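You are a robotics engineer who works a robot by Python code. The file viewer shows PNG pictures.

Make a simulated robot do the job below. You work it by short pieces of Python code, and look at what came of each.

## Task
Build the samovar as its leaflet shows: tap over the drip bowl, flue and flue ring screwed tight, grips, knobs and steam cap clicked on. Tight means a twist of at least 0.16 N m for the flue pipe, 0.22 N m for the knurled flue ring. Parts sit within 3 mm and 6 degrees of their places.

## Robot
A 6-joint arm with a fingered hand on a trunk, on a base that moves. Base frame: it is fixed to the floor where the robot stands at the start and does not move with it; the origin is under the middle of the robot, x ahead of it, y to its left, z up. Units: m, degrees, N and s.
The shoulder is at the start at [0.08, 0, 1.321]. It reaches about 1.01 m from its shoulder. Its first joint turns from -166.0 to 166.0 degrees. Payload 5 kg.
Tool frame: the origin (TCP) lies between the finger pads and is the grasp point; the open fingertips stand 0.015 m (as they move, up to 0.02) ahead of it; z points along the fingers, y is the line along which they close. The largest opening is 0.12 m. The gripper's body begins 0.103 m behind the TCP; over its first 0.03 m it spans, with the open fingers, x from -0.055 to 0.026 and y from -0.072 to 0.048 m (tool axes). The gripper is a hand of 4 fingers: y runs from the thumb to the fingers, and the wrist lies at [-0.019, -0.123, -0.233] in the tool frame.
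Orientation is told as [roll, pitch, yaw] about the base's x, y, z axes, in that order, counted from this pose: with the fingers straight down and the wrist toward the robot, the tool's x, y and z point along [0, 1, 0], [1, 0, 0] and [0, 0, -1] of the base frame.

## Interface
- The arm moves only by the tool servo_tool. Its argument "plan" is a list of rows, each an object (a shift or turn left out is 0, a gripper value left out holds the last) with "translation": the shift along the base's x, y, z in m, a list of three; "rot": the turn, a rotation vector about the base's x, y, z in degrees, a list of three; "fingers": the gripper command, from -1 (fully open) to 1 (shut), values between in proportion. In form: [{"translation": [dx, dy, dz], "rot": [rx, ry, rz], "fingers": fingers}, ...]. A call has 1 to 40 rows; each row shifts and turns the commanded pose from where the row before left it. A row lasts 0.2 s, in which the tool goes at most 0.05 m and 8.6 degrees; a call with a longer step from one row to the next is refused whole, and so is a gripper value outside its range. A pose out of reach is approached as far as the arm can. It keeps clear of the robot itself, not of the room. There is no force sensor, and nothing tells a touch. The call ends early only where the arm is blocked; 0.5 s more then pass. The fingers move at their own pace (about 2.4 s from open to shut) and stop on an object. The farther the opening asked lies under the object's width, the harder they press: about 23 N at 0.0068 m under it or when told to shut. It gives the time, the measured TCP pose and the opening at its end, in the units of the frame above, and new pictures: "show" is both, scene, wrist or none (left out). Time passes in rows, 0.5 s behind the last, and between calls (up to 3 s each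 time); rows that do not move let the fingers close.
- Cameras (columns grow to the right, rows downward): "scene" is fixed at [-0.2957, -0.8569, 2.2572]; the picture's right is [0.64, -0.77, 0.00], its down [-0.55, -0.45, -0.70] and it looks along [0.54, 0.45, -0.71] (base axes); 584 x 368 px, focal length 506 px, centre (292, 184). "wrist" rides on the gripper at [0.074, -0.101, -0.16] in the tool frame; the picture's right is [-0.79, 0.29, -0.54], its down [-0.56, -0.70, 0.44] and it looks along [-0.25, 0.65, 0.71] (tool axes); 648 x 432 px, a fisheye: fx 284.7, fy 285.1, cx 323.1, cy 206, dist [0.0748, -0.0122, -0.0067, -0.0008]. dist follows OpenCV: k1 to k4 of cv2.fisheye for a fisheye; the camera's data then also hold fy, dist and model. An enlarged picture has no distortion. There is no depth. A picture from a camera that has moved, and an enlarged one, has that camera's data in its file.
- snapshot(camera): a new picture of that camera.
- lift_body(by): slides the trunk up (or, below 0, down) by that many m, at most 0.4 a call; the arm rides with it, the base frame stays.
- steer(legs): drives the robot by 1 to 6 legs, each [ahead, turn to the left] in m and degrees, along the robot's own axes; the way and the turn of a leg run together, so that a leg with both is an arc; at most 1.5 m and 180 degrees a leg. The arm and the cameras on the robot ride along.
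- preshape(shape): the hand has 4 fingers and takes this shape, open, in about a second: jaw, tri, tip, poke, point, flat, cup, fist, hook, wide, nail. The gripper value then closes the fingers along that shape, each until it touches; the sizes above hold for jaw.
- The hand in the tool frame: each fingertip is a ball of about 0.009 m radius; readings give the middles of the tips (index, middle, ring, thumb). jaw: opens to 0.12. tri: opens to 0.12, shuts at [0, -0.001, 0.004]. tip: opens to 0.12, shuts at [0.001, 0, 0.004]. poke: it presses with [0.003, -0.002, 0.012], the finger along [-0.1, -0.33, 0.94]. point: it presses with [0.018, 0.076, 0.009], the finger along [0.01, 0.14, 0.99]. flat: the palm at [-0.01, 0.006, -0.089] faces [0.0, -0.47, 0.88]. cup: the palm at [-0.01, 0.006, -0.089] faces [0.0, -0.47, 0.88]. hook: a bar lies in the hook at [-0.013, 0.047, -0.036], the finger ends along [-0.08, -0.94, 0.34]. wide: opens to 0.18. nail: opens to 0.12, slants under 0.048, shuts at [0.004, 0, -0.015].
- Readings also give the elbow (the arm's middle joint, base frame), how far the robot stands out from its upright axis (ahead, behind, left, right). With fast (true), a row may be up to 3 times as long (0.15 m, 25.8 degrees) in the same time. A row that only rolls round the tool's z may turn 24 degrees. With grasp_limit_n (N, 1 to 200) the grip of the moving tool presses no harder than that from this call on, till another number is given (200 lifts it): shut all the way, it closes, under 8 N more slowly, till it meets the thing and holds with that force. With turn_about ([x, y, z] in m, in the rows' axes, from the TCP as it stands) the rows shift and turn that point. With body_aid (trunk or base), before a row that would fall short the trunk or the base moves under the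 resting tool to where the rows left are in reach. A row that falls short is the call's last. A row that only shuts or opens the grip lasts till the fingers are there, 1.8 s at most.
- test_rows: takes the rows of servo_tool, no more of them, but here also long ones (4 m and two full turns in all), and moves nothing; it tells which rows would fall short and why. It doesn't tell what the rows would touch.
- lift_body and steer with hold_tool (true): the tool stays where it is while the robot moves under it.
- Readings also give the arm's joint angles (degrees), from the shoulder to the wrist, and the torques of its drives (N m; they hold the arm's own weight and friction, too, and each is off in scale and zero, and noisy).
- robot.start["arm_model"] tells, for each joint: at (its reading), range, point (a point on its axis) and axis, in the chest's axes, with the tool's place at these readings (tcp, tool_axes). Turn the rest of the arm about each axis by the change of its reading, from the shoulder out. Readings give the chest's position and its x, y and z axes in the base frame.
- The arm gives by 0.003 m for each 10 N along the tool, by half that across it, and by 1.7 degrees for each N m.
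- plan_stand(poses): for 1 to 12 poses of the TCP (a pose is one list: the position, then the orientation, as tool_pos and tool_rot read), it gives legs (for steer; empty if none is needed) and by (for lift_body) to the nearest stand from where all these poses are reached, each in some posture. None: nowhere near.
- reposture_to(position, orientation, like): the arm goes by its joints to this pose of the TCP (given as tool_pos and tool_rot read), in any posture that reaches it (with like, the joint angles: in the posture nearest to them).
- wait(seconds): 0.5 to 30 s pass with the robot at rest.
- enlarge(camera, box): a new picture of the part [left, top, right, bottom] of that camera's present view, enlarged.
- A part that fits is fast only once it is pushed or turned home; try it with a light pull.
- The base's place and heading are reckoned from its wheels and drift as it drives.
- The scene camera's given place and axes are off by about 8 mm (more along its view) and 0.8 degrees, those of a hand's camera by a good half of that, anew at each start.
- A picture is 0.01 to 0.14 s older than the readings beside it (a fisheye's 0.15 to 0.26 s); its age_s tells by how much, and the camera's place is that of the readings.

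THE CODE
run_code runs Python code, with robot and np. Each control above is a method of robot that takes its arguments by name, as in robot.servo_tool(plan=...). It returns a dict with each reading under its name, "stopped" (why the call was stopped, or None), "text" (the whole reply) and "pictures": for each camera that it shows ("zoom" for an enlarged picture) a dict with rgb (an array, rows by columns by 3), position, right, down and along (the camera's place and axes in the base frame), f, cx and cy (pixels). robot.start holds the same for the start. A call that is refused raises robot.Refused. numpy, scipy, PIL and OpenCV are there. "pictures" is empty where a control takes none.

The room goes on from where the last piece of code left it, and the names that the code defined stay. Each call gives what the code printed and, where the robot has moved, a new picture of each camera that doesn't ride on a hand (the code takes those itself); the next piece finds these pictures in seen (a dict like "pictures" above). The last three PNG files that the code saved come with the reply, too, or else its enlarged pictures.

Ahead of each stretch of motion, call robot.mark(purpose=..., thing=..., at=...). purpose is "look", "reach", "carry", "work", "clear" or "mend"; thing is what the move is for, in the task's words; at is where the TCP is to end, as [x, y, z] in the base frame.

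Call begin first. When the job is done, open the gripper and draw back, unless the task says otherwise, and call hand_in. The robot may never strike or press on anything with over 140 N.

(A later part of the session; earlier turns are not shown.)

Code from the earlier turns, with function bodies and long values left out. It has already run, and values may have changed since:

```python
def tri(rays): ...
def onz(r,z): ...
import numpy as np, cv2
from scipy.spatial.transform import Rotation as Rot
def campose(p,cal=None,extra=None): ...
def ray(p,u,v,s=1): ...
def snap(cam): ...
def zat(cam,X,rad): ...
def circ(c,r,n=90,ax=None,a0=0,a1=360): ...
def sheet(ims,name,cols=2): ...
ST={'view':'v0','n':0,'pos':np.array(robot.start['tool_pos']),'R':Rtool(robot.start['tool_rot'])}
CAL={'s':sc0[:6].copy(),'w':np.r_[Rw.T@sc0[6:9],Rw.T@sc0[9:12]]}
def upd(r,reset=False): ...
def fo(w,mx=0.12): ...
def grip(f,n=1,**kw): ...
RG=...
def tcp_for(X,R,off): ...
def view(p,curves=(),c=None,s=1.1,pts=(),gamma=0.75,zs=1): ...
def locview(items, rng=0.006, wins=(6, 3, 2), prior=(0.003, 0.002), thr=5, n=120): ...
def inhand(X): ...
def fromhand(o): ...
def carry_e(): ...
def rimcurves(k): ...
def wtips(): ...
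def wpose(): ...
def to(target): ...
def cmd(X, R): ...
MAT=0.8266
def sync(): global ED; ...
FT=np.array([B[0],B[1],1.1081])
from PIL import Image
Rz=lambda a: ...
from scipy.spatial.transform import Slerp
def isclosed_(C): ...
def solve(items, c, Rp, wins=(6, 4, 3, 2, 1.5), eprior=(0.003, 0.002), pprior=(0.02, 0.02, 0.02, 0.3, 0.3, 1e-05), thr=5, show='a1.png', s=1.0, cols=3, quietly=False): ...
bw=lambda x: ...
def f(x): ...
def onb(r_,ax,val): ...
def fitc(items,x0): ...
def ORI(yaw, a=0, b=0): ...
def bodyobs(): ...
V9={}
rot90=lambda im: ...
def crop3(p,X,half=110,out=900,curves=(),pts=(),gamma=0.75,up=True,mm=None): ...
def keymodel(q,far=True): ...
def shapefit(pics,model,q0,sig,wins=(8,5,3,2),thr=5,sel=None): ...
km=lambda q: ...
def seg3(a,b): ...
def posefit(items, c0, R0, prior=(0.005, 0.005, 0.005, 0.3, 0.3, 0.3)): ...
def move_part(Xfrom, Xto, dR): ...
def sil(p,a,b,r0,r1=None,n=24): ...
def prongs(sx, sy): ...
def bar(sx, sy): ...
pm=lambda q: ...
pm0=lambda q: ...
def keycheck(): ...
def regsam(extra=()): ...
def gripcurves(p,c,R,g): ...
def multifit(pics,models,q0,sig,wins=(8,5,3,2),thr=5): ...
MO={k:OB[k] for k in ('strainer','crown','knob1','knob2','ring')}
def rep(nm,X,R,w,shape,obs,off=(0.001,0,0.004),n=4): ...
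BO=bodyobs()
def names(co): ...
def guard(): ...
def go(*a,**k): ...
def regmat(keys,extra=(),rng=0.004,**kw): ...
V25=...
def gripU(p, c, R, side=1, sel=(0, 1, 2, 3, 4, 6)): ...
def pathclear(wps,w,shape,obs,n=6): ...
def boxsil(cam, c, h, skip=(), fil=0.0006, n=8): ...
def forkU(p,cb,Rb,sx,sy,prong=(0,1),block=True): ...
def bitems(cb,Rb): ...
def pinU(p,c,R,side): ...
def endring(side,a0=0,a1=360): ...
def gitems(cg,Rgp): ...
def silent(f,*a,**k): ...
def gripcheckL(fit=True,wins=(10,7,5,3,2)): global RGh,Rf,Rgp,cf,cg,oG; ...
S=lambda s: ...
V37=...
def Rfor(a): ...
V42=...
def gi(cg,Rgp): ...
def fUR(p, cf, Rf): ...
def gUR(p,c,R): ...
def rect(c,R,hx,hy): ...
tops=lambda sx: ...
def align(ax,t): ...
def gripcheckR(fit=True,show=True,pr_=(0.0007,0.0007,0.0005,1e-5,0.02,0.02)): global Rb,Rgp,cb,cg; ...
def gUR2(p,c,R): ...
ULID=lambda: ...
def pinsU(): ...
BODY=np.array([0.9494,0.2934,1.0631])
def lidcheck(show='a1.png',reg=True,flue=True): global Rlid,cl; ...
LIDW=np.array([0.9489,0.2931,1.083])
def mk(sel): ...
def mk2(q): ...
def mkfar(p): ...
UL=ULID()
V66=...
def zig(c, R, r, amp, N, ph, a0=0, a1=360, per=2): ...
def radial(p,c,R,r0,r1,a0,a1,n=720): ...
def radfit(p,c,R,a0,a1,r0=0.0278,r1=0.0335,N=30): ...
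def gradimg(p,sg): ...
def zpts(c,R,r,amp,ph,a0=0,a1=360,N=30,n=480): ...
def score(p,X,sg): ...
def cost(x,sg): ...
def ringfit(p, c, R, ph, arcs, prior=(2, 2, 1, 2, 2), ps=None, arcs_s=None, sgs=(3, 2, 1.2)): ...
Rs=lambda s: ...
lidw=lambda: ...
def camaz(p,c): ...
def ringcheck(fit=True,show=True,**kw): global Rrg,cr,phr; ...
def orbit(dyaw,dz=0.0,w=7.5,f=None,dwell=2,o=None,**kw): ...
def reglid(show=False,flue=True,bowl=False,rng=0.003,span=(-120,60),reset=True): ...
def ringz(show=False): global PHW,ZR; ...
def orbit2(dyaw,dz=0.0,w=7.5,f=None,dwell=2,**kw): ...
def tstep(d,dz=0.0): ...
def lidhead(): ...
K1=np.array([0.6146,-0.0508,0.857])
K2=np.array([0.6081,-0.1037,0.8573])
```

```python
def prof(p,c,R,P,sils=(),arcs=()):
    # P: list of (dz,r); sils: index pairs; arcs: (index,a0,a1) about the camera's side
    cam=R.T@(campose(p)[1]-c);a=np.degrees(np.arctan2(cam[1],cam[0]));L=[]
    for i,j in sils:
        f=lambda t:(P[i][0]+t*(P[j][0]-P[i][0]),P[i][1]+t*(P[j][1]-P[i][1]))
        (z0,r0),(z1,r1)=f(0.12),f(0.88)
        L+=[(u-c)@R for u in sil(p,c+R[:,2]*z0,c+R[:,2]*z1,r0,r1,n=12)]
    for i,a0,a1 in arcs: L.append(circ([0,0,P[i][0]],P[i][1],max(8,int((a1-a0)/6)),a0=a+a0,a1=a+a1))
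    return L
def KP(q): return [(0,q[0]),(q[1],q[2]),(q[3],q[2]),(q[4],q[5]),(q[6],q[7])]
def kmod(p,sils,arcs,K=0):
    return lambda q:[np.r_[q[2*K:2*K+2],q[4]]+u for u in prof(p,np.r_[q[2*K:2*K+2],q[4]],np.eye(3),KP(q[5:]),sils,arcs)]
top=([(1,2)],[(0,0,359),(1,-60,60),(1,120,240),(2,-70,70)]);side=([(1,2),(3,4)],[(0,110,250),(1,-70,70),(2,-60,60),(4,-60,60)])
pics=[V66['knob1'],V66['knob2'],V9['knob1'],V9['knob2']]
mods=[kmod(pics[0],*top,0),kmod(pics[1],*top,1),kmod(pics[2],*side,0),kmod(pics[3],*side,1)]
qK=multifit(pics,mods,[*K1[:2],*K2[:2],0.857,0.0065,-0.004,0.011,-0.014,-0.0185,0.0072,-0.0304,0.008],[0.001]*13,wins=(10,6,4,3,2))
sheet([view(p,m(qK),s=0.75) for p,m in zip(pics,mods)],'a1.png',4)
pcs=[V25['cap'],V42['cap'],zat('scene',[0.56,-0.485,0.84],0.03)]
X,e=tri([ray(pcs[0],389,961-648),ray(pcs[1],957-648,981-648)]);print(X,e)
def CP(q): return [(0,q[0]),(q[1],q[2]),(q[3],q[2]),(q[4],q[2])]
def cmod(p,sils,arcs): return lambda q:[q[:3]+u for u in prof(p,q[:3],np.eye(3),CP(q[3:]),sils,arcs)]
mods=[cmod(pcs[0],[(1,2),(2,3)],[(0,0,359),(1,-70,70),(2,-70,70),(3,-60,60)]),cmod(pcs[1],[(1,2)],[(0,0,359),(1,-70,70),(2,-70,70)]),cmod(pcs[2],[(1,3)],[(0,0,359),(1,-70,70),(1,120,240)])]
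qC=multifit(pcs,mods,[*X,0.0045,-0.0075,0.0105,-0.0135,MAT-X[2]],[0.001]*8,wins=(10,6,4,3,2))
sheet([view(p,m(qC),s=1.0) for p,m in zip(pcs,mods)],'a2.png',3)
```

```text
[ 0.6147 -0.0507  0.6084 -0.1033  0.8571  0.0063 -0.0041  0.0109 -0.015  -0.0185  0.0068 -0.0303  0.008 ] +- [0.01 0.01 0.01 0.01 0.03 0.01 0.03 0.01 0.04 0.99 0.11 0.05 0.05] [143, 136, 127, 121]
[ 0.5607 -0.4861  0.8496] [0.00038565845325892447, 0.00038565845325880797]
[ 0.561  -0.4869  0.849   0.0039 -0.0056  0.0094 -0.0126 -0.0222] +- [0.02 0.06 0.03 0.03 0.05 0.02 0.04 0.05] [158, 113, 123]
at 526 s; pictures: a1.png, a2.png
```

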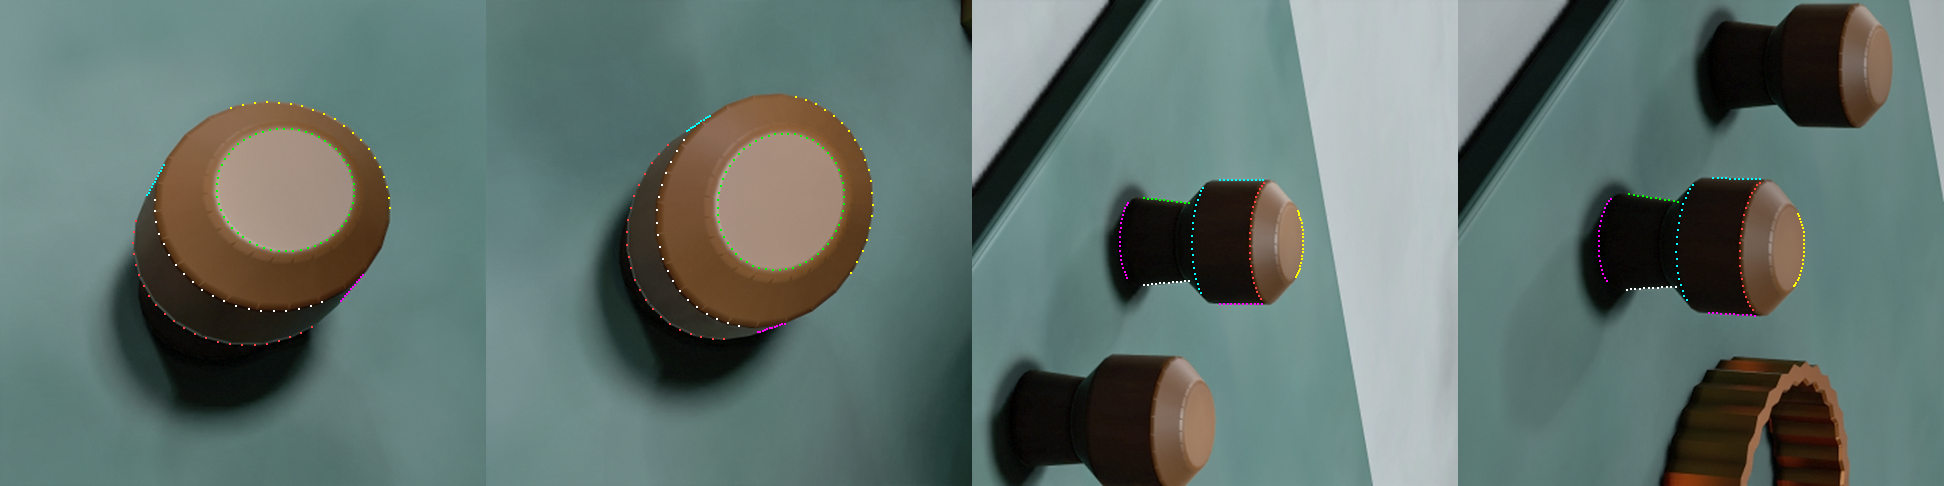

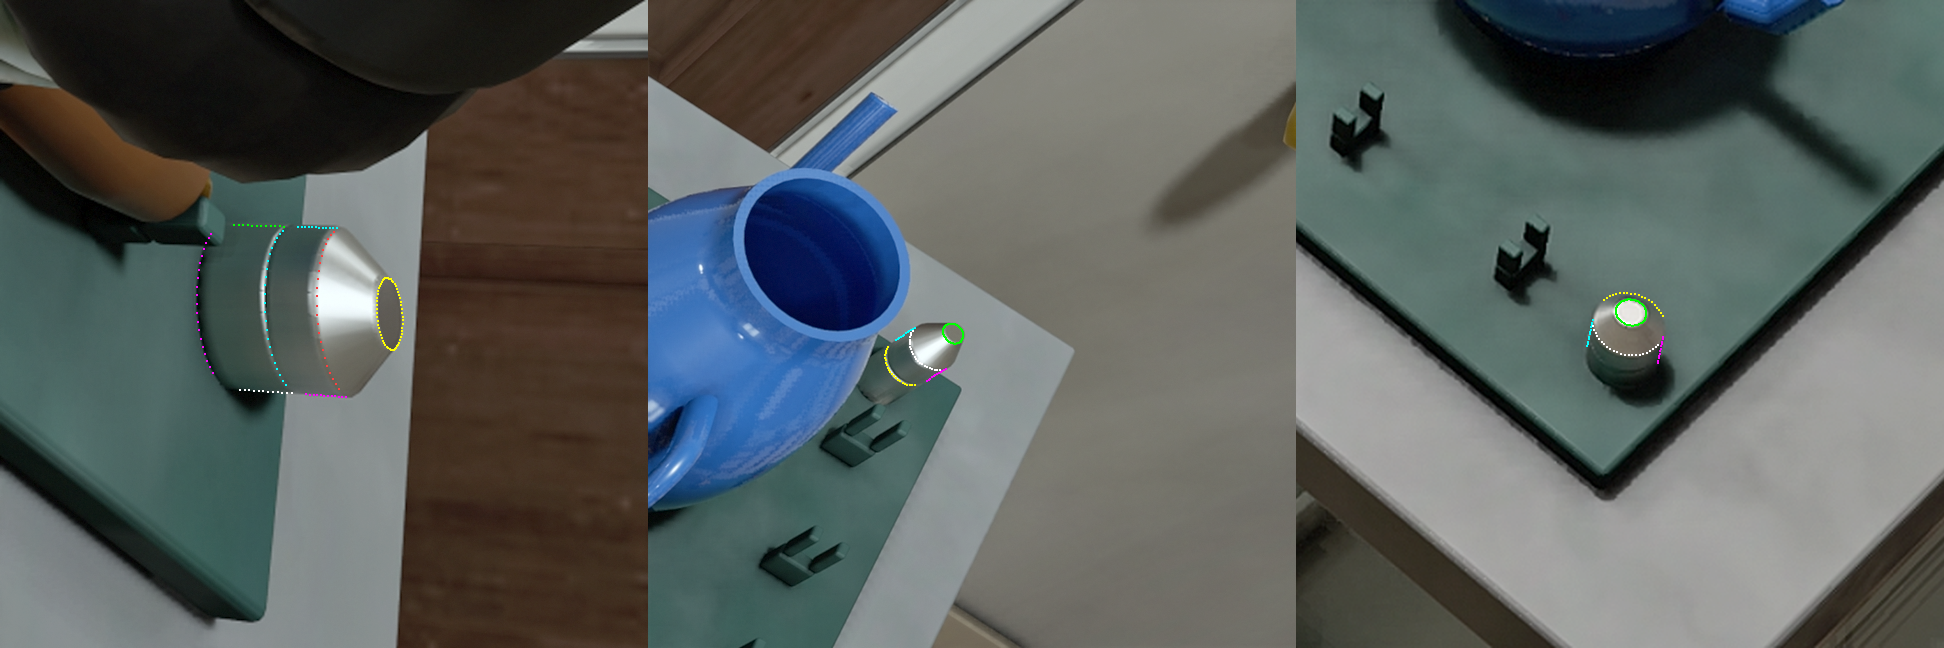

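```python
K1=np.array([0.6147,-0.0507,0.8571]);K2=np.array([0.6084,-0.1033,0.8571]);PK=KP(qK[5:]);CAP=qC[:3].copy();PC=CP(qC[3:])
MO.pop('ring',None);BO['ring']=(FT[0],FT[1],0.0306,1.083,1.0976)
RLW=Rz(1.9);PINL=LIDW+RLW@[0,0.056,-0.0059];PINR=LIDW+RLW@[0,-0.056,-0.0059];VENT=LIDW+RLW@[0.056,0,-0.0059];LT=LIDW[2]-0.0151
offK=np.array([0,-0.0005,0.004])
for yw in (0,-10,-20,-30):
    R_=ORI(yw,2.5,0)
    rep('k1 %d'%yw,K1+[0,0,-0.0096],R_,0.036,'tri',{k:v for k,v in MO.items() if k!='knob1'},offK,2)
    rep(' L',np.r_[PINL[:2],LT+0.0207],R_,0.034,'tri',BO,offK,3);rep(' R',np.r_[PINR[:2],LT+0.0207],R_,0.034,'tri',BO,offK,3)
Rk=ORI(-8,2.5,0);ED=np.array([0.002,0.002,-0.0015]);pgk=tcp_for(K1+[0,0,-0.0096],Rk,offK);ph=cmd(pgk+[0,0,0.028],Rk)
c0=ST['cp'].copy();Rc0=ST['cR'].copy();sl=Slerp([0,1],Rot.from_matrix([Rc0,Rk]));Rs=lambda s:sl(s).as_matrix()
WP=[(c0+[0,0,0.025],Rc0,None,0.018),(c0+[-0.008,-0.01,0.045],Rs(0.03),None,0.03),(np.array([0.86,0.19,1.135]),Rs(0.3),fo(0.06)),(np.array([0.67,0.0,0.98]),Rs(0.85),fo(0.04)),(ph+[0.005,0.005,0.025],Rk,fo(0.036),0.035),(ph,Rk,fo(0.036),0.018)]
pathclear(WP,0.072,'tri',{**MO,**BO})
```

```text
k1 0 [ 0.615 -0.051  0.852] [ 61. -18.   0. 116.  24. -66. -40.] 0.0 [(('thumb', 'mat'), 12), (('index', 'mat'), 12)]
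 L [0.947 0.349 1.093] [ -0.  38.   0.  84. -16. -85.  21.] 0.0 [(('thumb', 'lid'), 11), (('index', 'lid'), 12), (('middle', 'lid'), 12)]
 R [0.951 0.237 1.093] [ 10.  33.   0.  92.  -9. -87.  12.] 0.0 [(('thumb', 'lid'), 11), (('index', 'lid'), 12), (('middle', 'lid'), 12)]
k1 -10 [ 0.615 -0.051  0.852] [ 57. -20.   0. 117.  16. -61. -26.] 0.0 [(('thumb', 'mat'), 12), (('index', 'mat'), 12)]
 L [0.947 0.349 1.093] [ -2.  39.   0.  82. -23. -88.  31.] 0.0 [(('middle', 'ring'), 7), (('middle', 'collar'), 8), (('middle', 'flue'), 11)]
 R [0.951 0.237 1.093] [  8.  34.   0.  91. -17. -89.  22.] 0.0 [(('thumb', 'lid'), 11), (('index', 'lid'), 12), (('middle', 'lid'), 12)]
k1 -20 [ 0.615 -0.051  0.852] [ 52. -22.   0. 118.   5. -57.  -8.] 0.0 [(('thumb', 'mat'), 12), (('index', 'mat'), 12)]
 L [0.947 0.349 1.093] [ -4.  41.   0.  78. -29. -90.  41.] 0.0 [(('middle', 'ring'), 2), (('middle', 'collar'), 4), (('middle', 'flue'), 7)]
 R [0.951 0.237 1.093] [  6.  35.   0.  89. -24. -91.  31.] 0.0 [(('thumb', 'ring'), 11), (('thumb', 'lid'), 11), (('index', 'lid'), 12)]
k1 -30 [ 0.615 -0.051  0.852] [ 46. -22.   0. 118.  -7. -57.  11.] 0.0 [(('thumb', 'mat'), 12), (('index', 'mat'), 12)]
 L [0.947 0.349 1.093] [ -6.  43.   0.  73. -34. -94.  51.] 0.0 [(('middle', 'ring'), -4), (('middle', 'collar'), 0), (('middle', 'flue'), 1)]
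 R [0.951 0.237 1.093] [  4.  37.   0.  85. -30. -94.  41.] 0.0 [(('thumb', 'ring'), 6), (('thumb', 'flue'), 10), (('thumb', 'collar'), 10)]
[0.949 0.287 1.125] (('thumb', 'ring'), 1) q6 -107 q4 66 err 0.0
[0.941 0.277 1.145] (('thumb', 'flue'), 11) q6 -109 q4 68 err 0.0
[0.86  0.19  1.135] (('thumb', 'flue'), 28) q6 -112 q4 81 err 0.0
[0.67 0.   0.98] (('index', 'f-1-1110'), 83) q6 -109 q4 116 err 0.0
[ 0.618 -0.048  0.906] (('thumb', 'knob1'), 43) q6 -79 q4 126 err 0.0
[ 0.613 -0.053  0.881] (('thumb', 'knob1'), 29) q6 -70 q4 122 err 0.0
at 526 s; pictures: none, as the robot has not moved
```

```python
robot.mark(purpose='reach',thing='knob',at=[float(x) for x in pgk])
r=go(*WP,dwell=3)
CAL[ST['view']]=np.r_[0.002,0.002,-0.003,0,0,0]
RG['knob1']=np.r_[K1,0.0063];RG['knob2']=np.r_[K2,0.0063]
def kU(p,c,R,mode='top'): return prof(p,c,R,PK,*top)
def kW(p,c): return [c+u for u in kU(p,c,np.eye(3))]
def regk(ks,others=('strainer','crown')):
    carry_e();it=[]
    for K in ks: p=zat('wrist',K+[0,0,-0.012],0.025);it.append((p,kW(p,K)))
    it+=[(zat('wrist',RG[k][:3],RG[k][3]*1.4),rimcurves(k)) for k in others]
    locview(it,rng=0.003);return it
it=regk([K1,K2]);sync()
pw=snap('wrist');Image.fromarray(pw['rgb']).resize((1296,864)).save('a2.png')
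psb=zat('scene',BODY+[0,0,-0.02],0.13)
cl,Rlid=solve([(psb,[UL[2],UL[3]]+pinsU(),[])],LIDW,RLW,wins=(4,3,2),eprior=(1e-6,1e-6),pprior=(0.002,0.002,0.0003,0.003,0.003,0.03),show=None)
sheet([view(p,c,s=0.75) for p,c in it[:3]]+[view(psb,[cl+u@Rlid.T for u in [UL[2],UL[3]]+pinsU()],s=0.75)],'a1.png',4)
```

```text
[v1113] t=531.3 pos [0.6139, -0.0543, 0.8842] rot [-0.1, -2.5, -7.1] open 0.0366 | dev mm [ 0.9 -1.6  3.2] deg [-0.1  0.   0.9] | q [58.7, -19.4, 0.0, 122.0, 18.0, -67.3, -28.4] tq [-0.69, 3.11, -0.67, 11.55, 0.84, 1.28, -0.04]  
view v1113 mm [ 1.8  1.6 -5.7] deg [0.06 0.02 0.01] +- [0.2 0.2 0.4] [12, 0, 30, 4, 20, 19, 0, 0, 2, 0, 0, 0, 5, 0, 2, 3]
ED [ 2.8 -0.3 -3. ]
c [0.949  0.2929 1.0831] tilt [ 0.14 -0.07] hd 2.04 +- [0.3 0.3 0.3] [0.07 0.08 0.2 ] | e [ 1.8  1.6 -5.7] [0.06 0.02 0.01] [135, 145, 24, 24, 30]
at 531 s; pictures: scene, a2.png, a1.png
```

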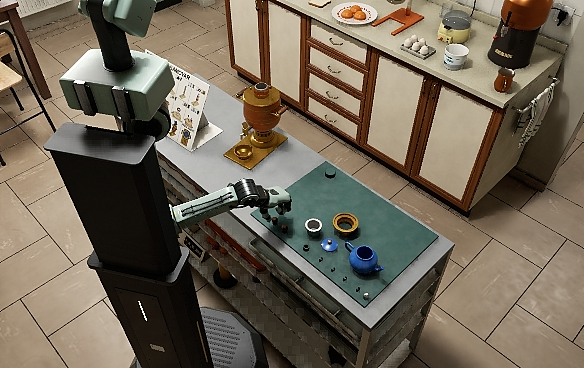

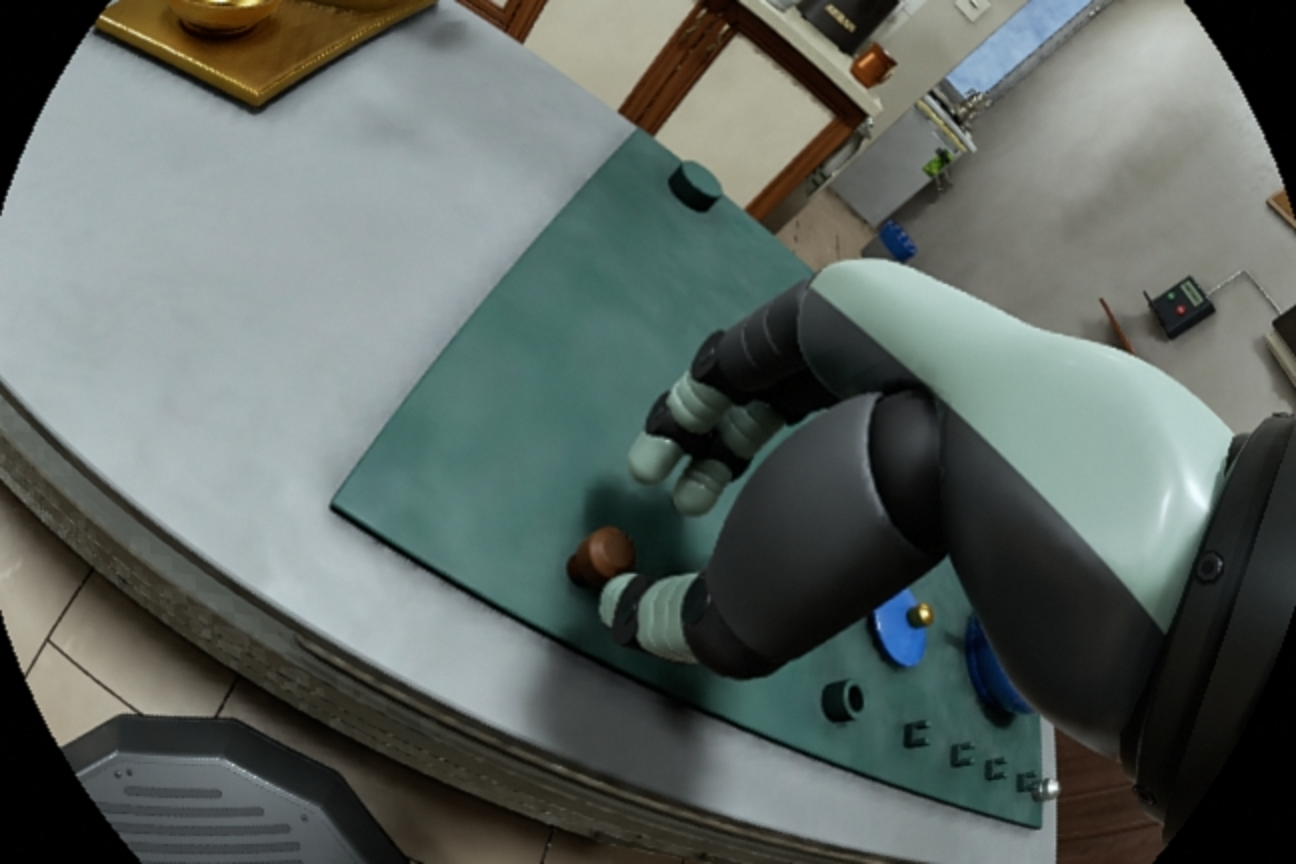

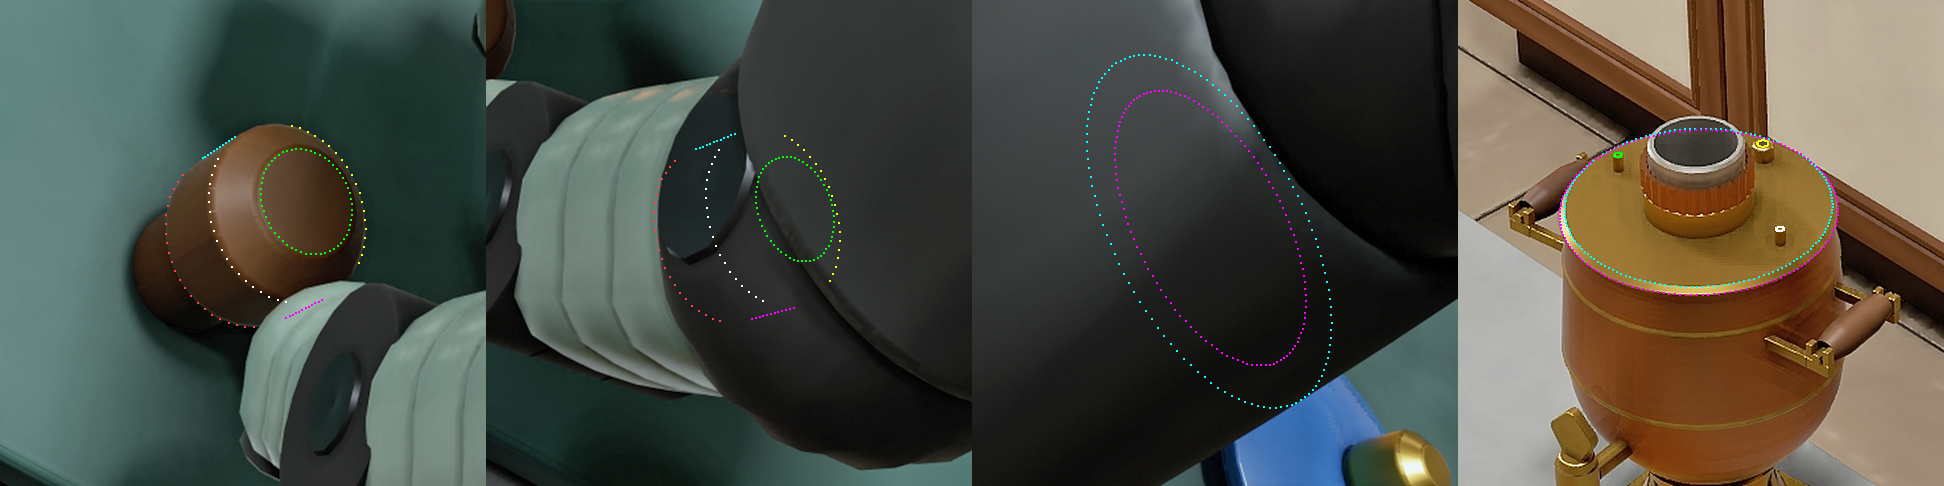

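```python
ST['cR']=Rz(0.8)@ST['cR']
LIDW=np.array([0.949,0.293,1.083]);RLW=Rz(2.0);PINL=LIDW+RLW@[0,0.056,-0.0059];PINR=LIDW+RLW@[0,-0.056,-0.0059];VENT=LIDW+RLW@[0.056,0,-0.0059]
pts_=[V37['tlid'],V25['tlid'],V9['tlid'],V42['tlid'],zat('wrist',[0.655,-0.275,0.845],0.045),zat('scene',[0.655,-0.275,0.845],0.045)]
X=onz(ray(pts_[0],1621-1296,241),0.862);print(X)
sheet([view(p,[circ(X,0.0033),circ(X+[0,0,-0.026],0.03)],s=1.0) for p in pts_],'a1.png',3)
```

```text
[ 0.653  -0.2731  0.862 ]
at 531 s; pictures: a1.png
```

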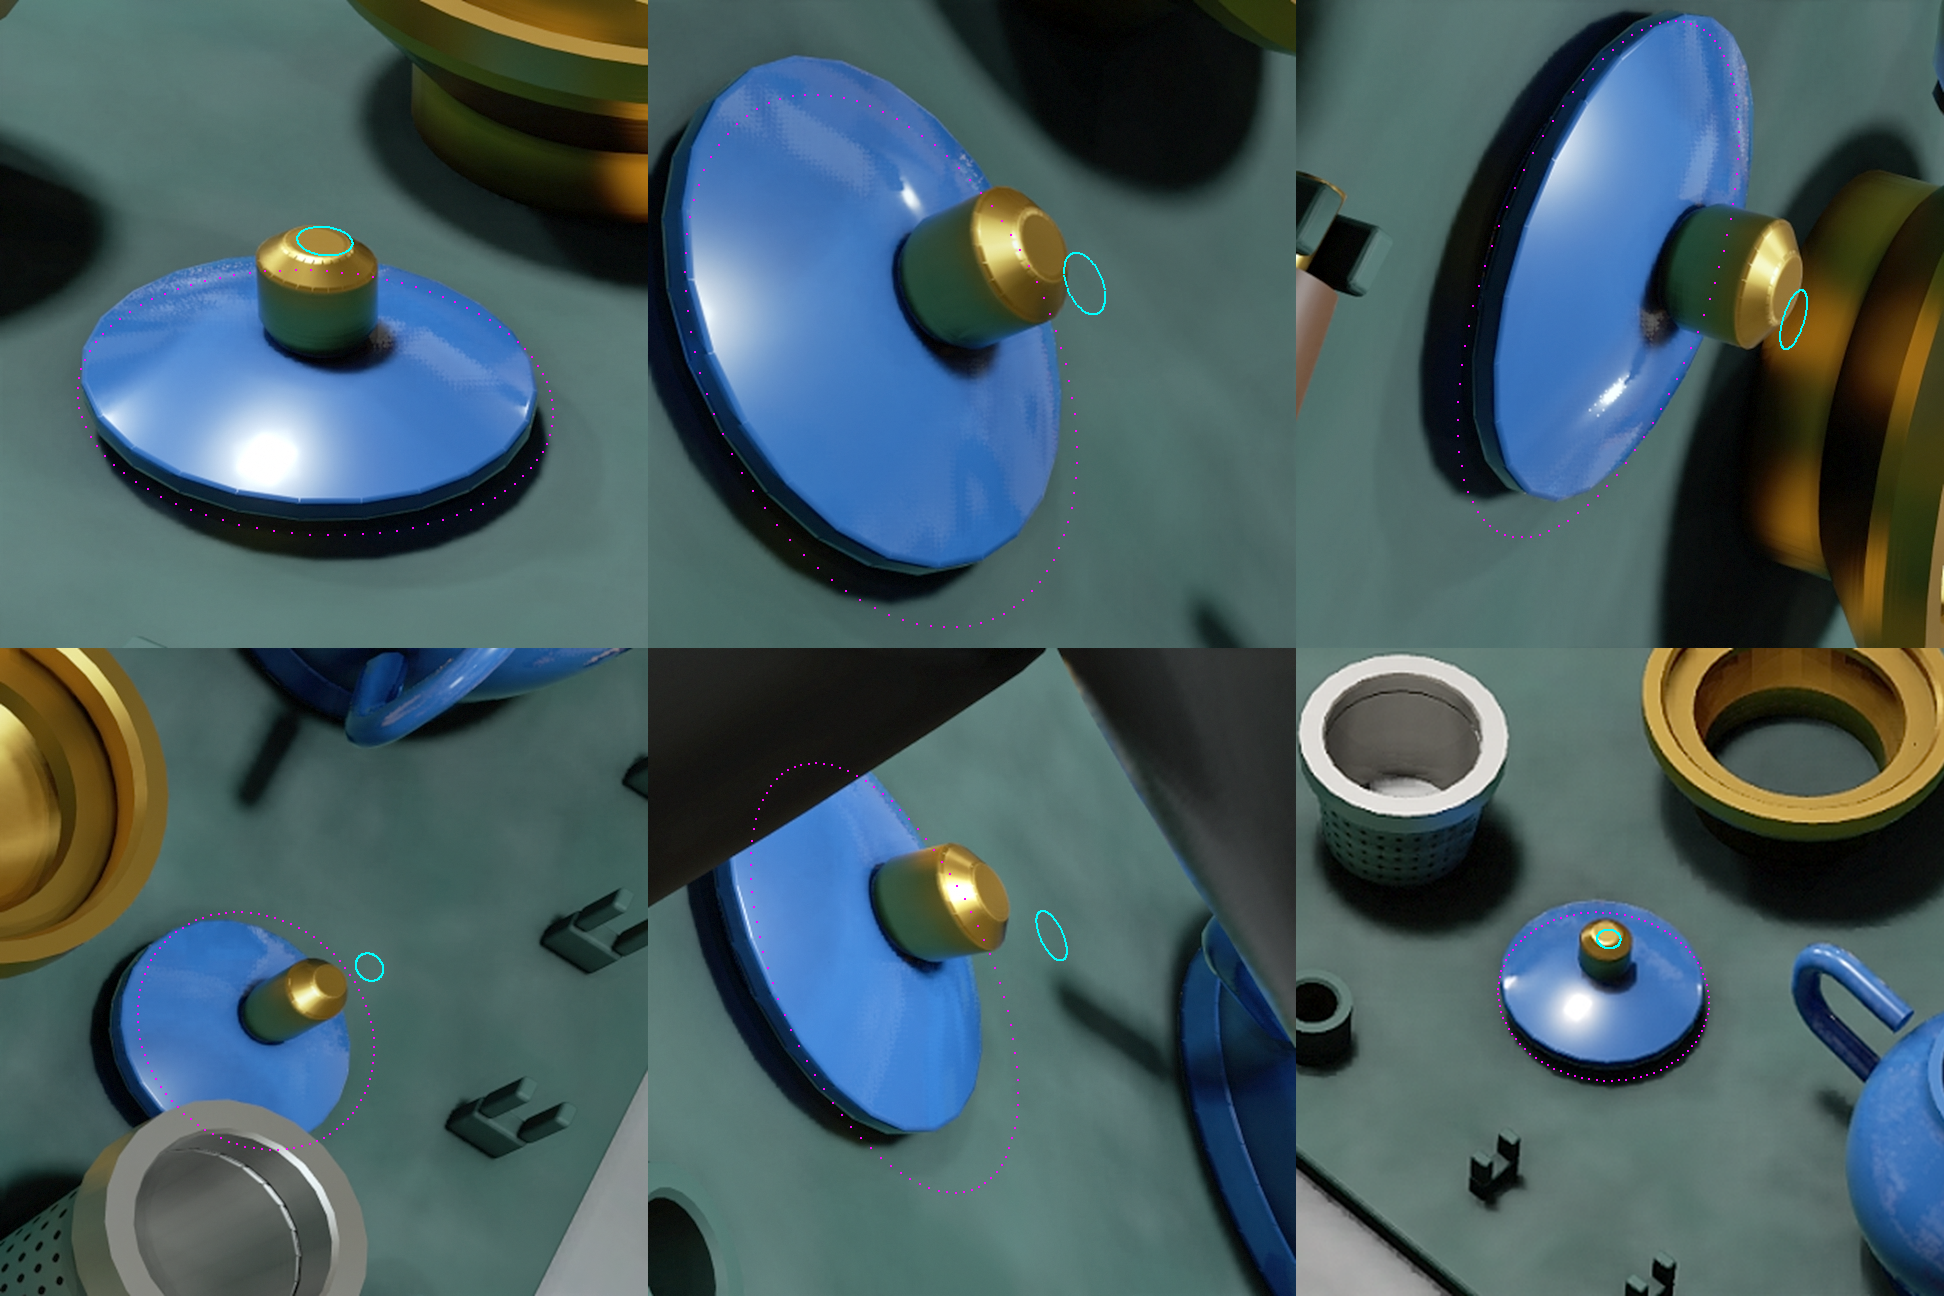

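```python
X,e=tri([ray(pts_[0],324,241),ray(pts_[1],1041-648,245),ray(pts_[2],1790-1296,284),ray(pts_[3],329,987-648)]);print(X,e)
def TP_(q): return [(0,q[0]),(q[1],q[2]),(q[3],q[2]),(q[4],q[5]),(q[6],q[5])]
def tmod(p,arcs): return lambda q:[q[:3]+u for u in prof(p,q[:3],np.eye(3),TP_(q[3:]),[(1,2)],arcs)]
A_=[(0,0,359),(1,-70,70),(2,-60,60),(3,-80,80),(4,-60,60),(3,100,140),(3,220,260)]
pics=[pts_[i] for i in (0,1,2,3,5)];mods=[tmod(p,A_) for p in pics]
qT=multifit(pics,mods,[*X,0.0033,-0.003,0.0075,-0.0125,-0.0205,0.0295,-0.0235],[0.0015]*10,wins=(16,10,6,4,3,2))
TL=qT[:3].copy();PTL=TP_(qT[3:])
def tlW(p): return [TL+u for u in prof(p,TL,np.eye(3),PTL,[(1,2)],A_)]
def capW(p): return [CAP+u for u in prof(p,CAP,np.eye(3),PC,[(1,3)],[(0,0,359),(1,-70,70),(2,-70,70)])]
top=([(1,2)],[(0,0,359),(1,-60,30),(1,120,240),(2,-70,30),(4,-70,20)])
def regk(ks,others=(),tl=True,cap=True,reset=True):
    if reset: CAL[ST['view']]=np.r_[0.002,0.002,-0.003,0,0,0]
    it=[]
    for K in ks: p=zat('wrist',K+[0,0,-0.012],0.025);it.append((p,kW(p,K)))
    if tl: p=zat('wrist',TL+[0,0,-0.015],0.04);it.append((p,tlW(p)))
    if cap: p=zat('wrist',CAP+[0,0,-0.01],0.025);it.append((p,capW(p)))
    it+=[(zat('wrist',RG[k][:3],RG[k][3]*1.4),rimcurves(k)) for k in others]
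    locview(it,rng=0.003);return it
it=regk([K1]);sync()
sheet([view(p,m(qT),s=0.75) for p,m in zip(pics[:4],mods)]+[view(p,c,s=0.75) for p,c in it],'a1.png',4)
```

```text
[ 0.6573 -0.2694  0.8579] [0.001139054967535729, 0.00018017033343671588, 0.00036730394066692616, 0.0009072056733687719]
[ 0.6573 -0.2697  0.858   0.004  -0.0033  0.0074 -0.013  -0.0222  0.0289 -0.0253] +- [0.01 0.01 0.01 0.01 0.02 0.01 0.03 0.02 0.01 0.02] [172, 182, 181, 164, 178]
view v1113 mm [ 0.6  2.6 -3.6] deg [ 0.09 -0.03 -0.29] +- [0.2 0.1 0.3] [0, 0, 24, 3, 20, 8, 15, 11, 6, 24, 19, 14, 14, 13, 8, 2, 1, 7, 46, 11, 19]
ED [ 1.6  0.8 -0.9]
at 531 s; pictures: a1.png
```

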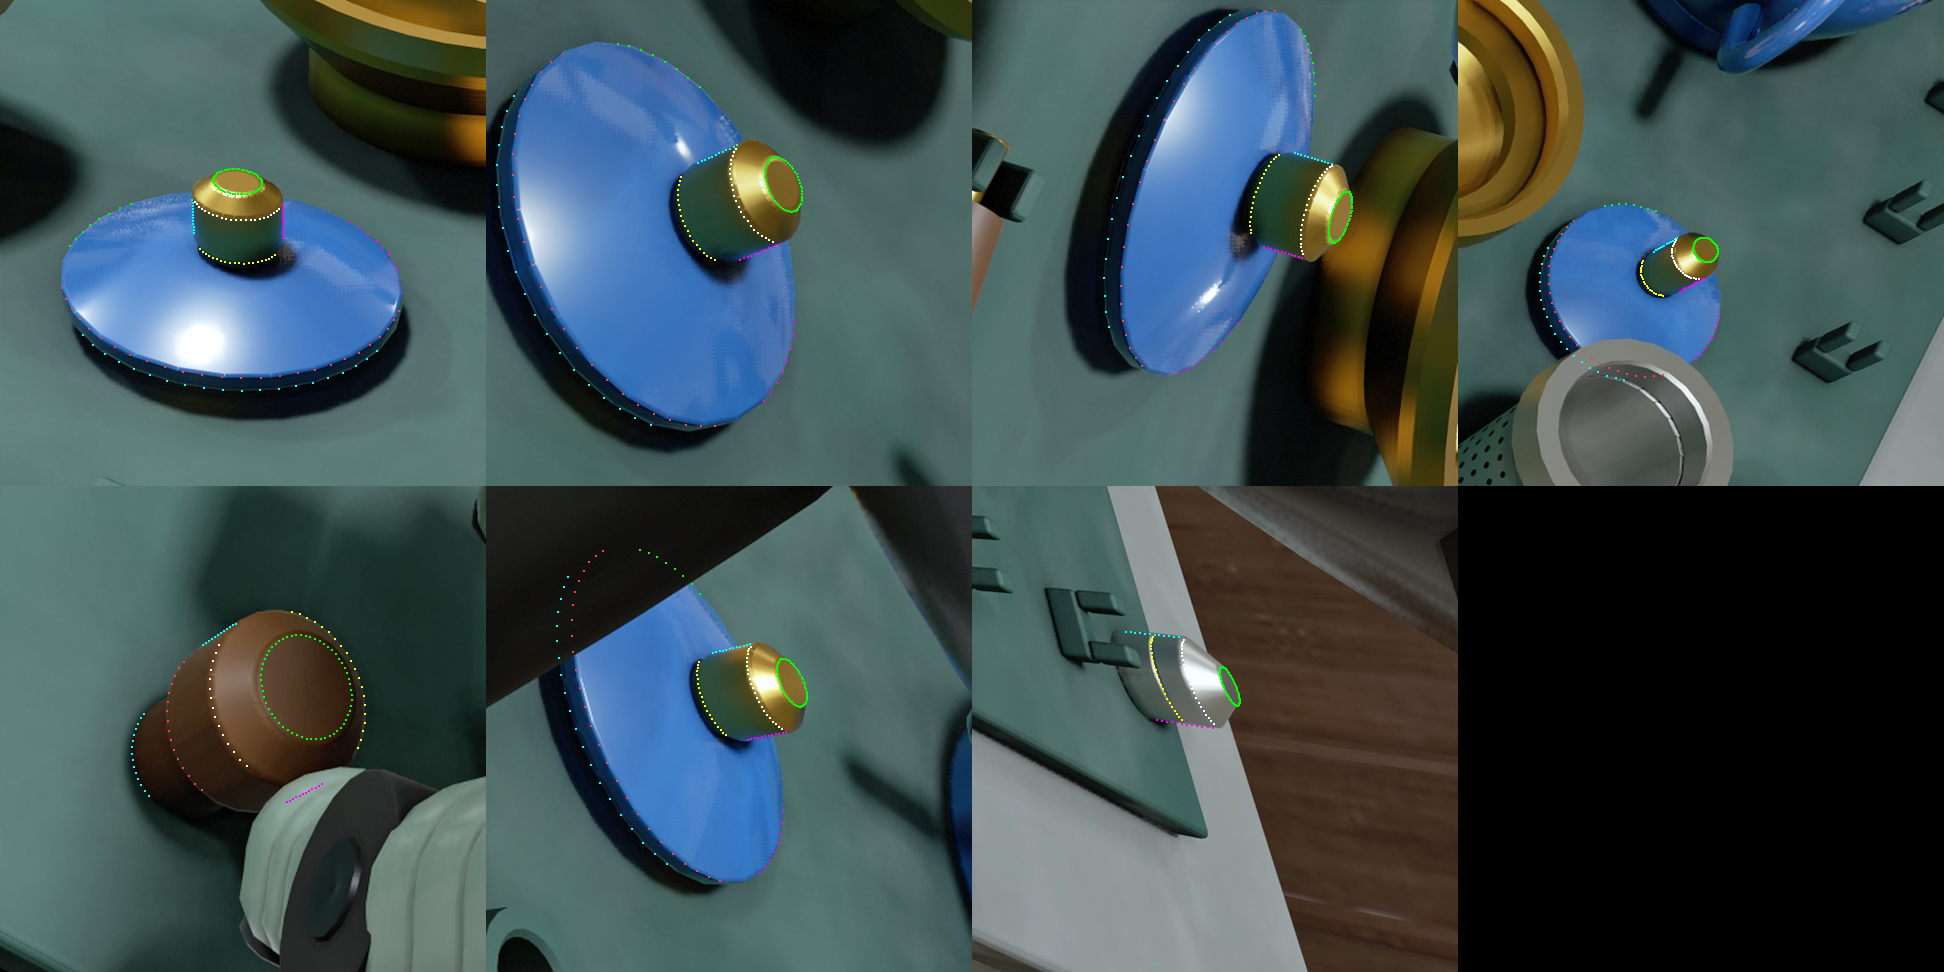

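```python
locview(it,rng=0.0005,thr=2,wins=(5,3,2));sync()
MO['tlid']=(TL[0],TL[1],0.029,MAT,0.845);MO['tknob']=(TL[0],TL[1],0.0075,MAT,0.858)
def regk(ks,others=(),tl=True,cap=True,reset=True):
    if reset: CAL[ST['view']]=np.r_[0.0015,0.002,-0.003,0,0,0]
    it=[]
    for K in ks: p=zat('wrist',K+[0,0,-0.012],0.025);it.append((p,kW(p,K)))
    if tl: p=zat('wrist',TL+[0,0,-0.015],0.04);it.append((p,tlW(p)))
    if cap: p=zat('wrist',CAP+[0,0,-0.01],0.025);it.append((p,capW(p)))
    it+=[(zat('wrist',RG[k][:3],RG[k][3]*1.4),rimcurves(k)) for k in others]
    silent(locview,it,rng=0.003,thr=3);locview(it,rng=0.0003,thr=2,wins=(5,3,2));return it
r=go((to(pgk+[0,0,0.01]),Rk,None,0.014),(to(pgk),Rk,None,0.007),dwell=2)
it=regk([K1]);print((wpose()[0]-pgk)*1e3,inhand(K1+[0,0,-0.0096]))
t_=wtips()[[0,1,3]];print('r',np.hypot(*(t_-K1)[:,:2].T),'z',t_[:,2])
sheet([view(p,c,s=1.0,pts=wtips()) for p,c in it],'a1.png',3)
```

```text
view v1113 mm [ 0.6  2.6 -3.6] deg [ 0.09 -0.03 -0.31] +- [0.2 0.1 0.3] [0, 2, 27, 5, 19, 6, 14, 7, 3, 30, 19, 15, 12, 14, 6, 2, 4, 12, 55, 14, 19]
ED [ 1.6  0.8 -0.9]
[v1114] t=532.7 pos [0.6153, -0.0529, 0.8553] rot [0.0, -2.4, -8.2] open 0.0366 | dev mm [ 1.9 -1.4  2.9] deg [ 0.   0.1 -0.2] | q [57.8, -19.9, 0.0, 117.5, 17.5, -62.1, -28.2] tq [-0.44, 2.47, -1.23, 11.87, 0.94, 1.46, 0.01]  
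view v1114 mm [ 0.7  1.4 -4.3] deg [-0.01 -0.1   0.11] +- [0.2 0.2 0.3] [0, 12, 33, 9, 12, 12, 6, 11, 3, 11, 14, 10, 16, 15, 6, 2, 4, 11, 56, 13, 20]
[ 0.1299  0.35   -1.3702] [-0.0004 -0.0005  0.0026]
r [0.0301 0.0304 0.0272] z [0.8468 0.8469 0.8459]
at 533 s; pictures: scene, a1.png
```

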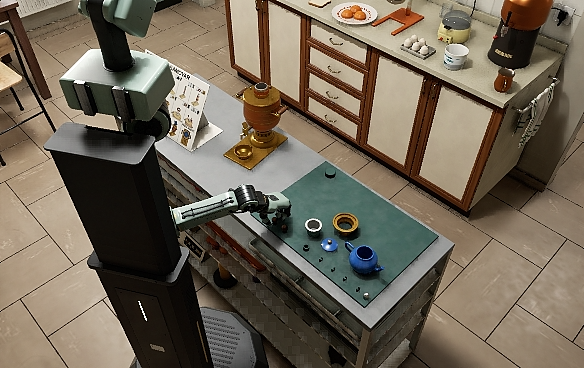

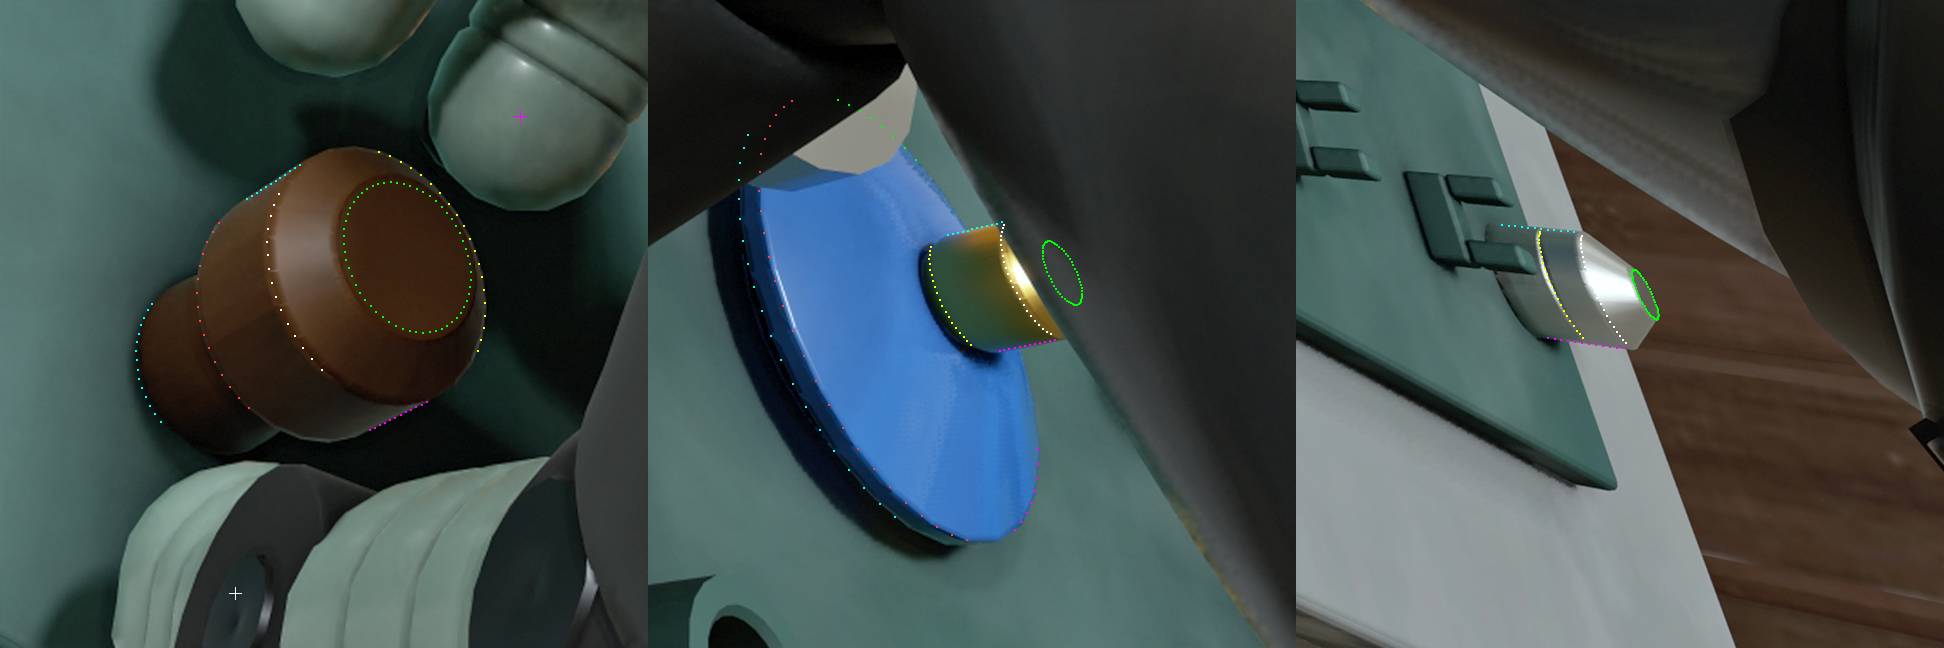

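```python
offK=np.array([0,0.001,0.0035]);pgk=tcp_for(K1+[0,0,-0.0096],Rk,offK)
r=go((to(pgk),ST['cR'],None,0.003),dwell=1)
r=grip(1,grasp_limit_n=6);print(r['fingertips'])
it=regk([],reset=True)
def knobfit(c,R,pr=(0.002,0.002,0.0004,0.1,0.1,1e-5),scene=True,show='a1.png',wins=(14,10,6,4,3,2),extra=[]):
    pz=zat('wrist',c+R[:,2]*-0.014,0.025);pzs=zat('scene',c+R[:,2]*-0.014,0.03)
    for k in range(2):
        its=[(pz,prof(pz,c,R,PK,[(1,2)],[(0,0,359),(1,-70,40),(1,110,200),(2,-80,20),(4,-80,10)]),[])]
        if scene: its.append((pzs,prof(pzs,c,R,PK,[(3,4)],[(4,-60,60),(2,-40,40)]),[]))
        c,R=solve(its+extra,c,R,wins=wins if k==0 else (4,3,2),eprior=(1e-6,1e-6),pprior=pr,thr=2,show=None,quietly=(k==0))
    if show: sheet([view(p,[c+u@R.T for u in L],s=1.0) for p,L,_ in its]+([] if scene else [view(pzs,[c+u@R.T for u in prof(pzs,c,R,PK,[(1,2),(3,4)],[(0,0,359),(4,-60,60)])],s=1.0)]),show,2)
    return c,R
ck,Rkn=knobfit(K1,np.eye(3),scene=False);print((ck-K1)*1e3,inhand(ck))
```

```text
[v1115] t=533.6 pos [0.613, -0.0523, 0.8567] rot [0.0, -2.4, -8.2] open 0.0366 | dev mm [ 1.2 -0.7  3.5] deg [ 0.   0.1 -0.2] | q [58.0, -20.2, 0.0, 117.8, 17.6, -62.2, -28.4] tq [-0.27, 2.05, -1.08, 11.56, 0.7, 1.33, 0.03]  
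[v1116] t=535.1 pos [0.613, -0.0523, 0.8568] rot [0.0, -2.4, -8.2] open 0.0128 | dev mm [ 1.2 -0.7  3.6] deg [ 0.   0.1 -0.2] | q [58.0, -20.1, 0.0, 117.8, 17.6, -62.2, -28.3] tq [-0.34, 1.84, -1.46, 11.5, 0.85, 1.37, -0.09]  
[[0.0104, 0.0166, 0.0054], [-0.0119, 0.013, 0.0049], [-0.0328, -0.0084, -0.0671], [0.0004, -0.0186, 0.0035]]
view v1116 mm [ 1.5  1.9 -3.3] deg [ 0.03 -0.01  0.03] +- [0.5 0.6 0.6] [9, 11, 9, 13, 12, 20, 17, 8, 4, 11, 12, 57, 13, 21]
c [ 0.6138 -0.0501  0.8567] tilt [0.74 0.95] hd 0.01 +- [0.1 0.1 0.2] [0.09 0.17 0.  ] | e [ 1.5  1.9 -3.3] [ 0.03 -0.01  0.03] [12, 2, 38, 12, 13, 13, 15]
[-0.9222  0.6475 -0.3754] [ 0.0003 -0.0003 -0.0054]
at 535 s; pictures: scene, a1.png
```

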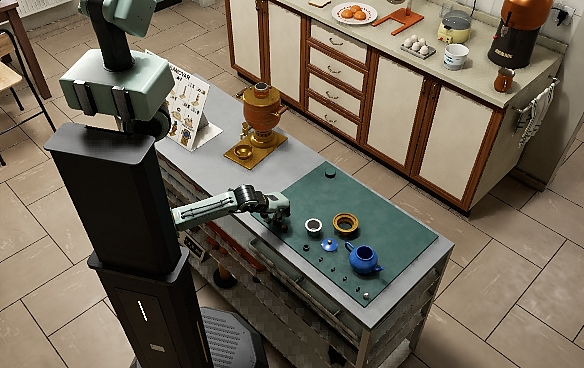

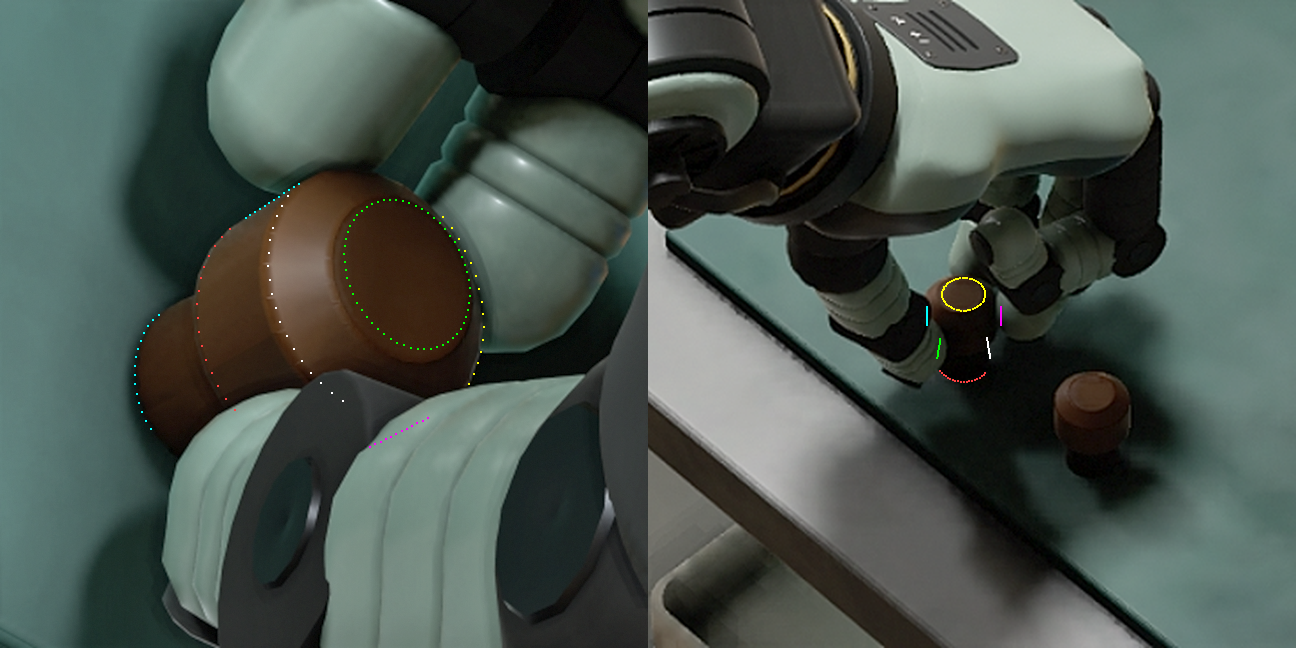

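```python
r=grip(1,grasp_limit_n=9);it=silent(regk,[])
ck,Rkn=knobfit(ck*[1,1,0]+[0,0,0.857],Rkn,pr=(0.002,0.002,0.0002,0.1,0.1,1e-5),scene=False,show=None);oK=inhand(ck);RKh=wpose()[1].T@Rkn;print(oK)
Rt=Rz(4)@align(Rkn[:,2],np.array([0,0,1.]))@ST['cR'];ED_=np.array([0.002,0.0045,-0.001])
Xh=PINL+[0,0,0.007+0.0303];ph=Xh-Rt@oK-ED_
c0=ST['cp'].copy();Rc0=ST['cR'].copy();sl=Slerp([0,1],Rot.from_matrix([Rc0,Rt]));Rs=lambda s:sl(s).as_matrix()
WP=[(c0+[0,0,0.012],Rc0,None,0.012),(c0+[0.005,0.012,0.06],Rc0,None,0.03),(np.array([0.75,0.16,1.08]),Rs(0.5),None),(np.array([0.875,0.315,1.145]),Rs(0.9),None),(ph+[-0.012,0.002,0.02],Rt,None,0.025),(ph,Rt,None,0.012)]
pathclear(WP,0.013,'tri',{**{k:v for k,v in MO.items() if k!='knob1'},**BO})
robot.mark(purpose='carry',thing='knob',at=[float(x) for x in np.r_[PINL[:2],LT+0.025]])
r=go(*WP,dwell=3);print(r['fingertips'])
it=reglid(flue=False,bowl=False)
pw=snap('wrist');Image.fromarray(pw['rgb']).resize((1296,864)).save('a2.png')
ck=fromhand(oK);Rkn=wpose()[1]@RKh
def pinW(p,P,r=0.003): return [P+u for u in prof(p,P,np.eye(3),[(0,r-0.0009),(-0.001,r),(-0.0092,r)],[(1,2)],[(0,0,359),(2,-70,70)])]
pz=zat('wrist',ck+[0,0,-0.024],0.033);pzs=zat('scene',ck+[0,0,-0.024],0.04)
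sheet([view(it[0][0],it[0][1],s=1.0)]+[view(p,[ck+u@Rkn.T for u in prof(p,ck,Rkn,PK,[(1,2),(3,4)],[(0,0,359),(4,-80,80)])]+pinW(p,PINL),s=1.0) for p in (pz,pzs)],'a1.png',3)
```

```text
[v1117] t=535.8 pos [0.613, -0.0523, 0.8567] rot [0.0, -2.4, -8.2] open 0.0116 | dev mm [ 1.2 -0.7  3.5] deg [ 0.   0.1 -0.2] | q [58.0, -20.1, 0.0, 117.8, 17.6, -62.2, -28.3] tq [-0.67, 2.29, -1.66, 11.88, 0.72, 1.53, -0.07]  
c [ 0.6131 -0.0488  0.8575] tilt [-0.12 -2.16] hd 0.02 +- [0.1 0.1 0.1] [0.1  0.15 0.  ] | e [ 1.3  2.1 -3.5] [ 0.05 -0.02  0.04] [12, 3, 52, 14, 10, 15, 12]
[ 0.0013 -0.0008 -0.0064]
[ 0.612 -0.052  0.865] (('index', 'mat'), 15) q6 -64 q4 118 err 0.0
[ 0.617 -0.04   0.913] (('middle', 'knob2'), 29) q6 -71 q4 121 err 0.0
[0.75 0.16 1.08] (('index', 'mat'), 106) q6 -103 q4 131 err 0.0
[0.875 0.315 1.145] (('middle', 'flue'), 36) q6 -105 q4 103 err 0.0
[0.934 0.345 1.129] (('middle', 'flue'), 12) q6 -101 q4 87 err 0.0
[0.946 0.343 1.109] (('middle', 'ring'), 3) q6 -93 q4 83 err 0.0
[v1118] t=541.4 pos [0.9465, 0.3436, 1.1101] rot [-0.1, -0.4, -4.1] open 0.0128 | dev mm [0.7 0.5 1.1] deg [ 0.1 -0.1 -0.1] | q [-0.6, 40.4, 0.0, 83.0, -17.4, -89.8, 24.2] tq [-0.58, 24.48, -1.07, 10.66, -0.39, 1.42, 0.05]  
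[[0.0113, 0.0147, 0.0049], [-0.0118, 0.0126, 0.0041], [-0.0329, -0.0044, -0.078], [0.0017, -0.0183, 0.0029]]
view v1118 mm [ 1.6  5.7 -3.4] deg [0.01 0.   0.  ] +- [0.2 0.2 0.5] [91, 100, 18]
at 541 s; pictures: scene, a2.png, a1.png
```

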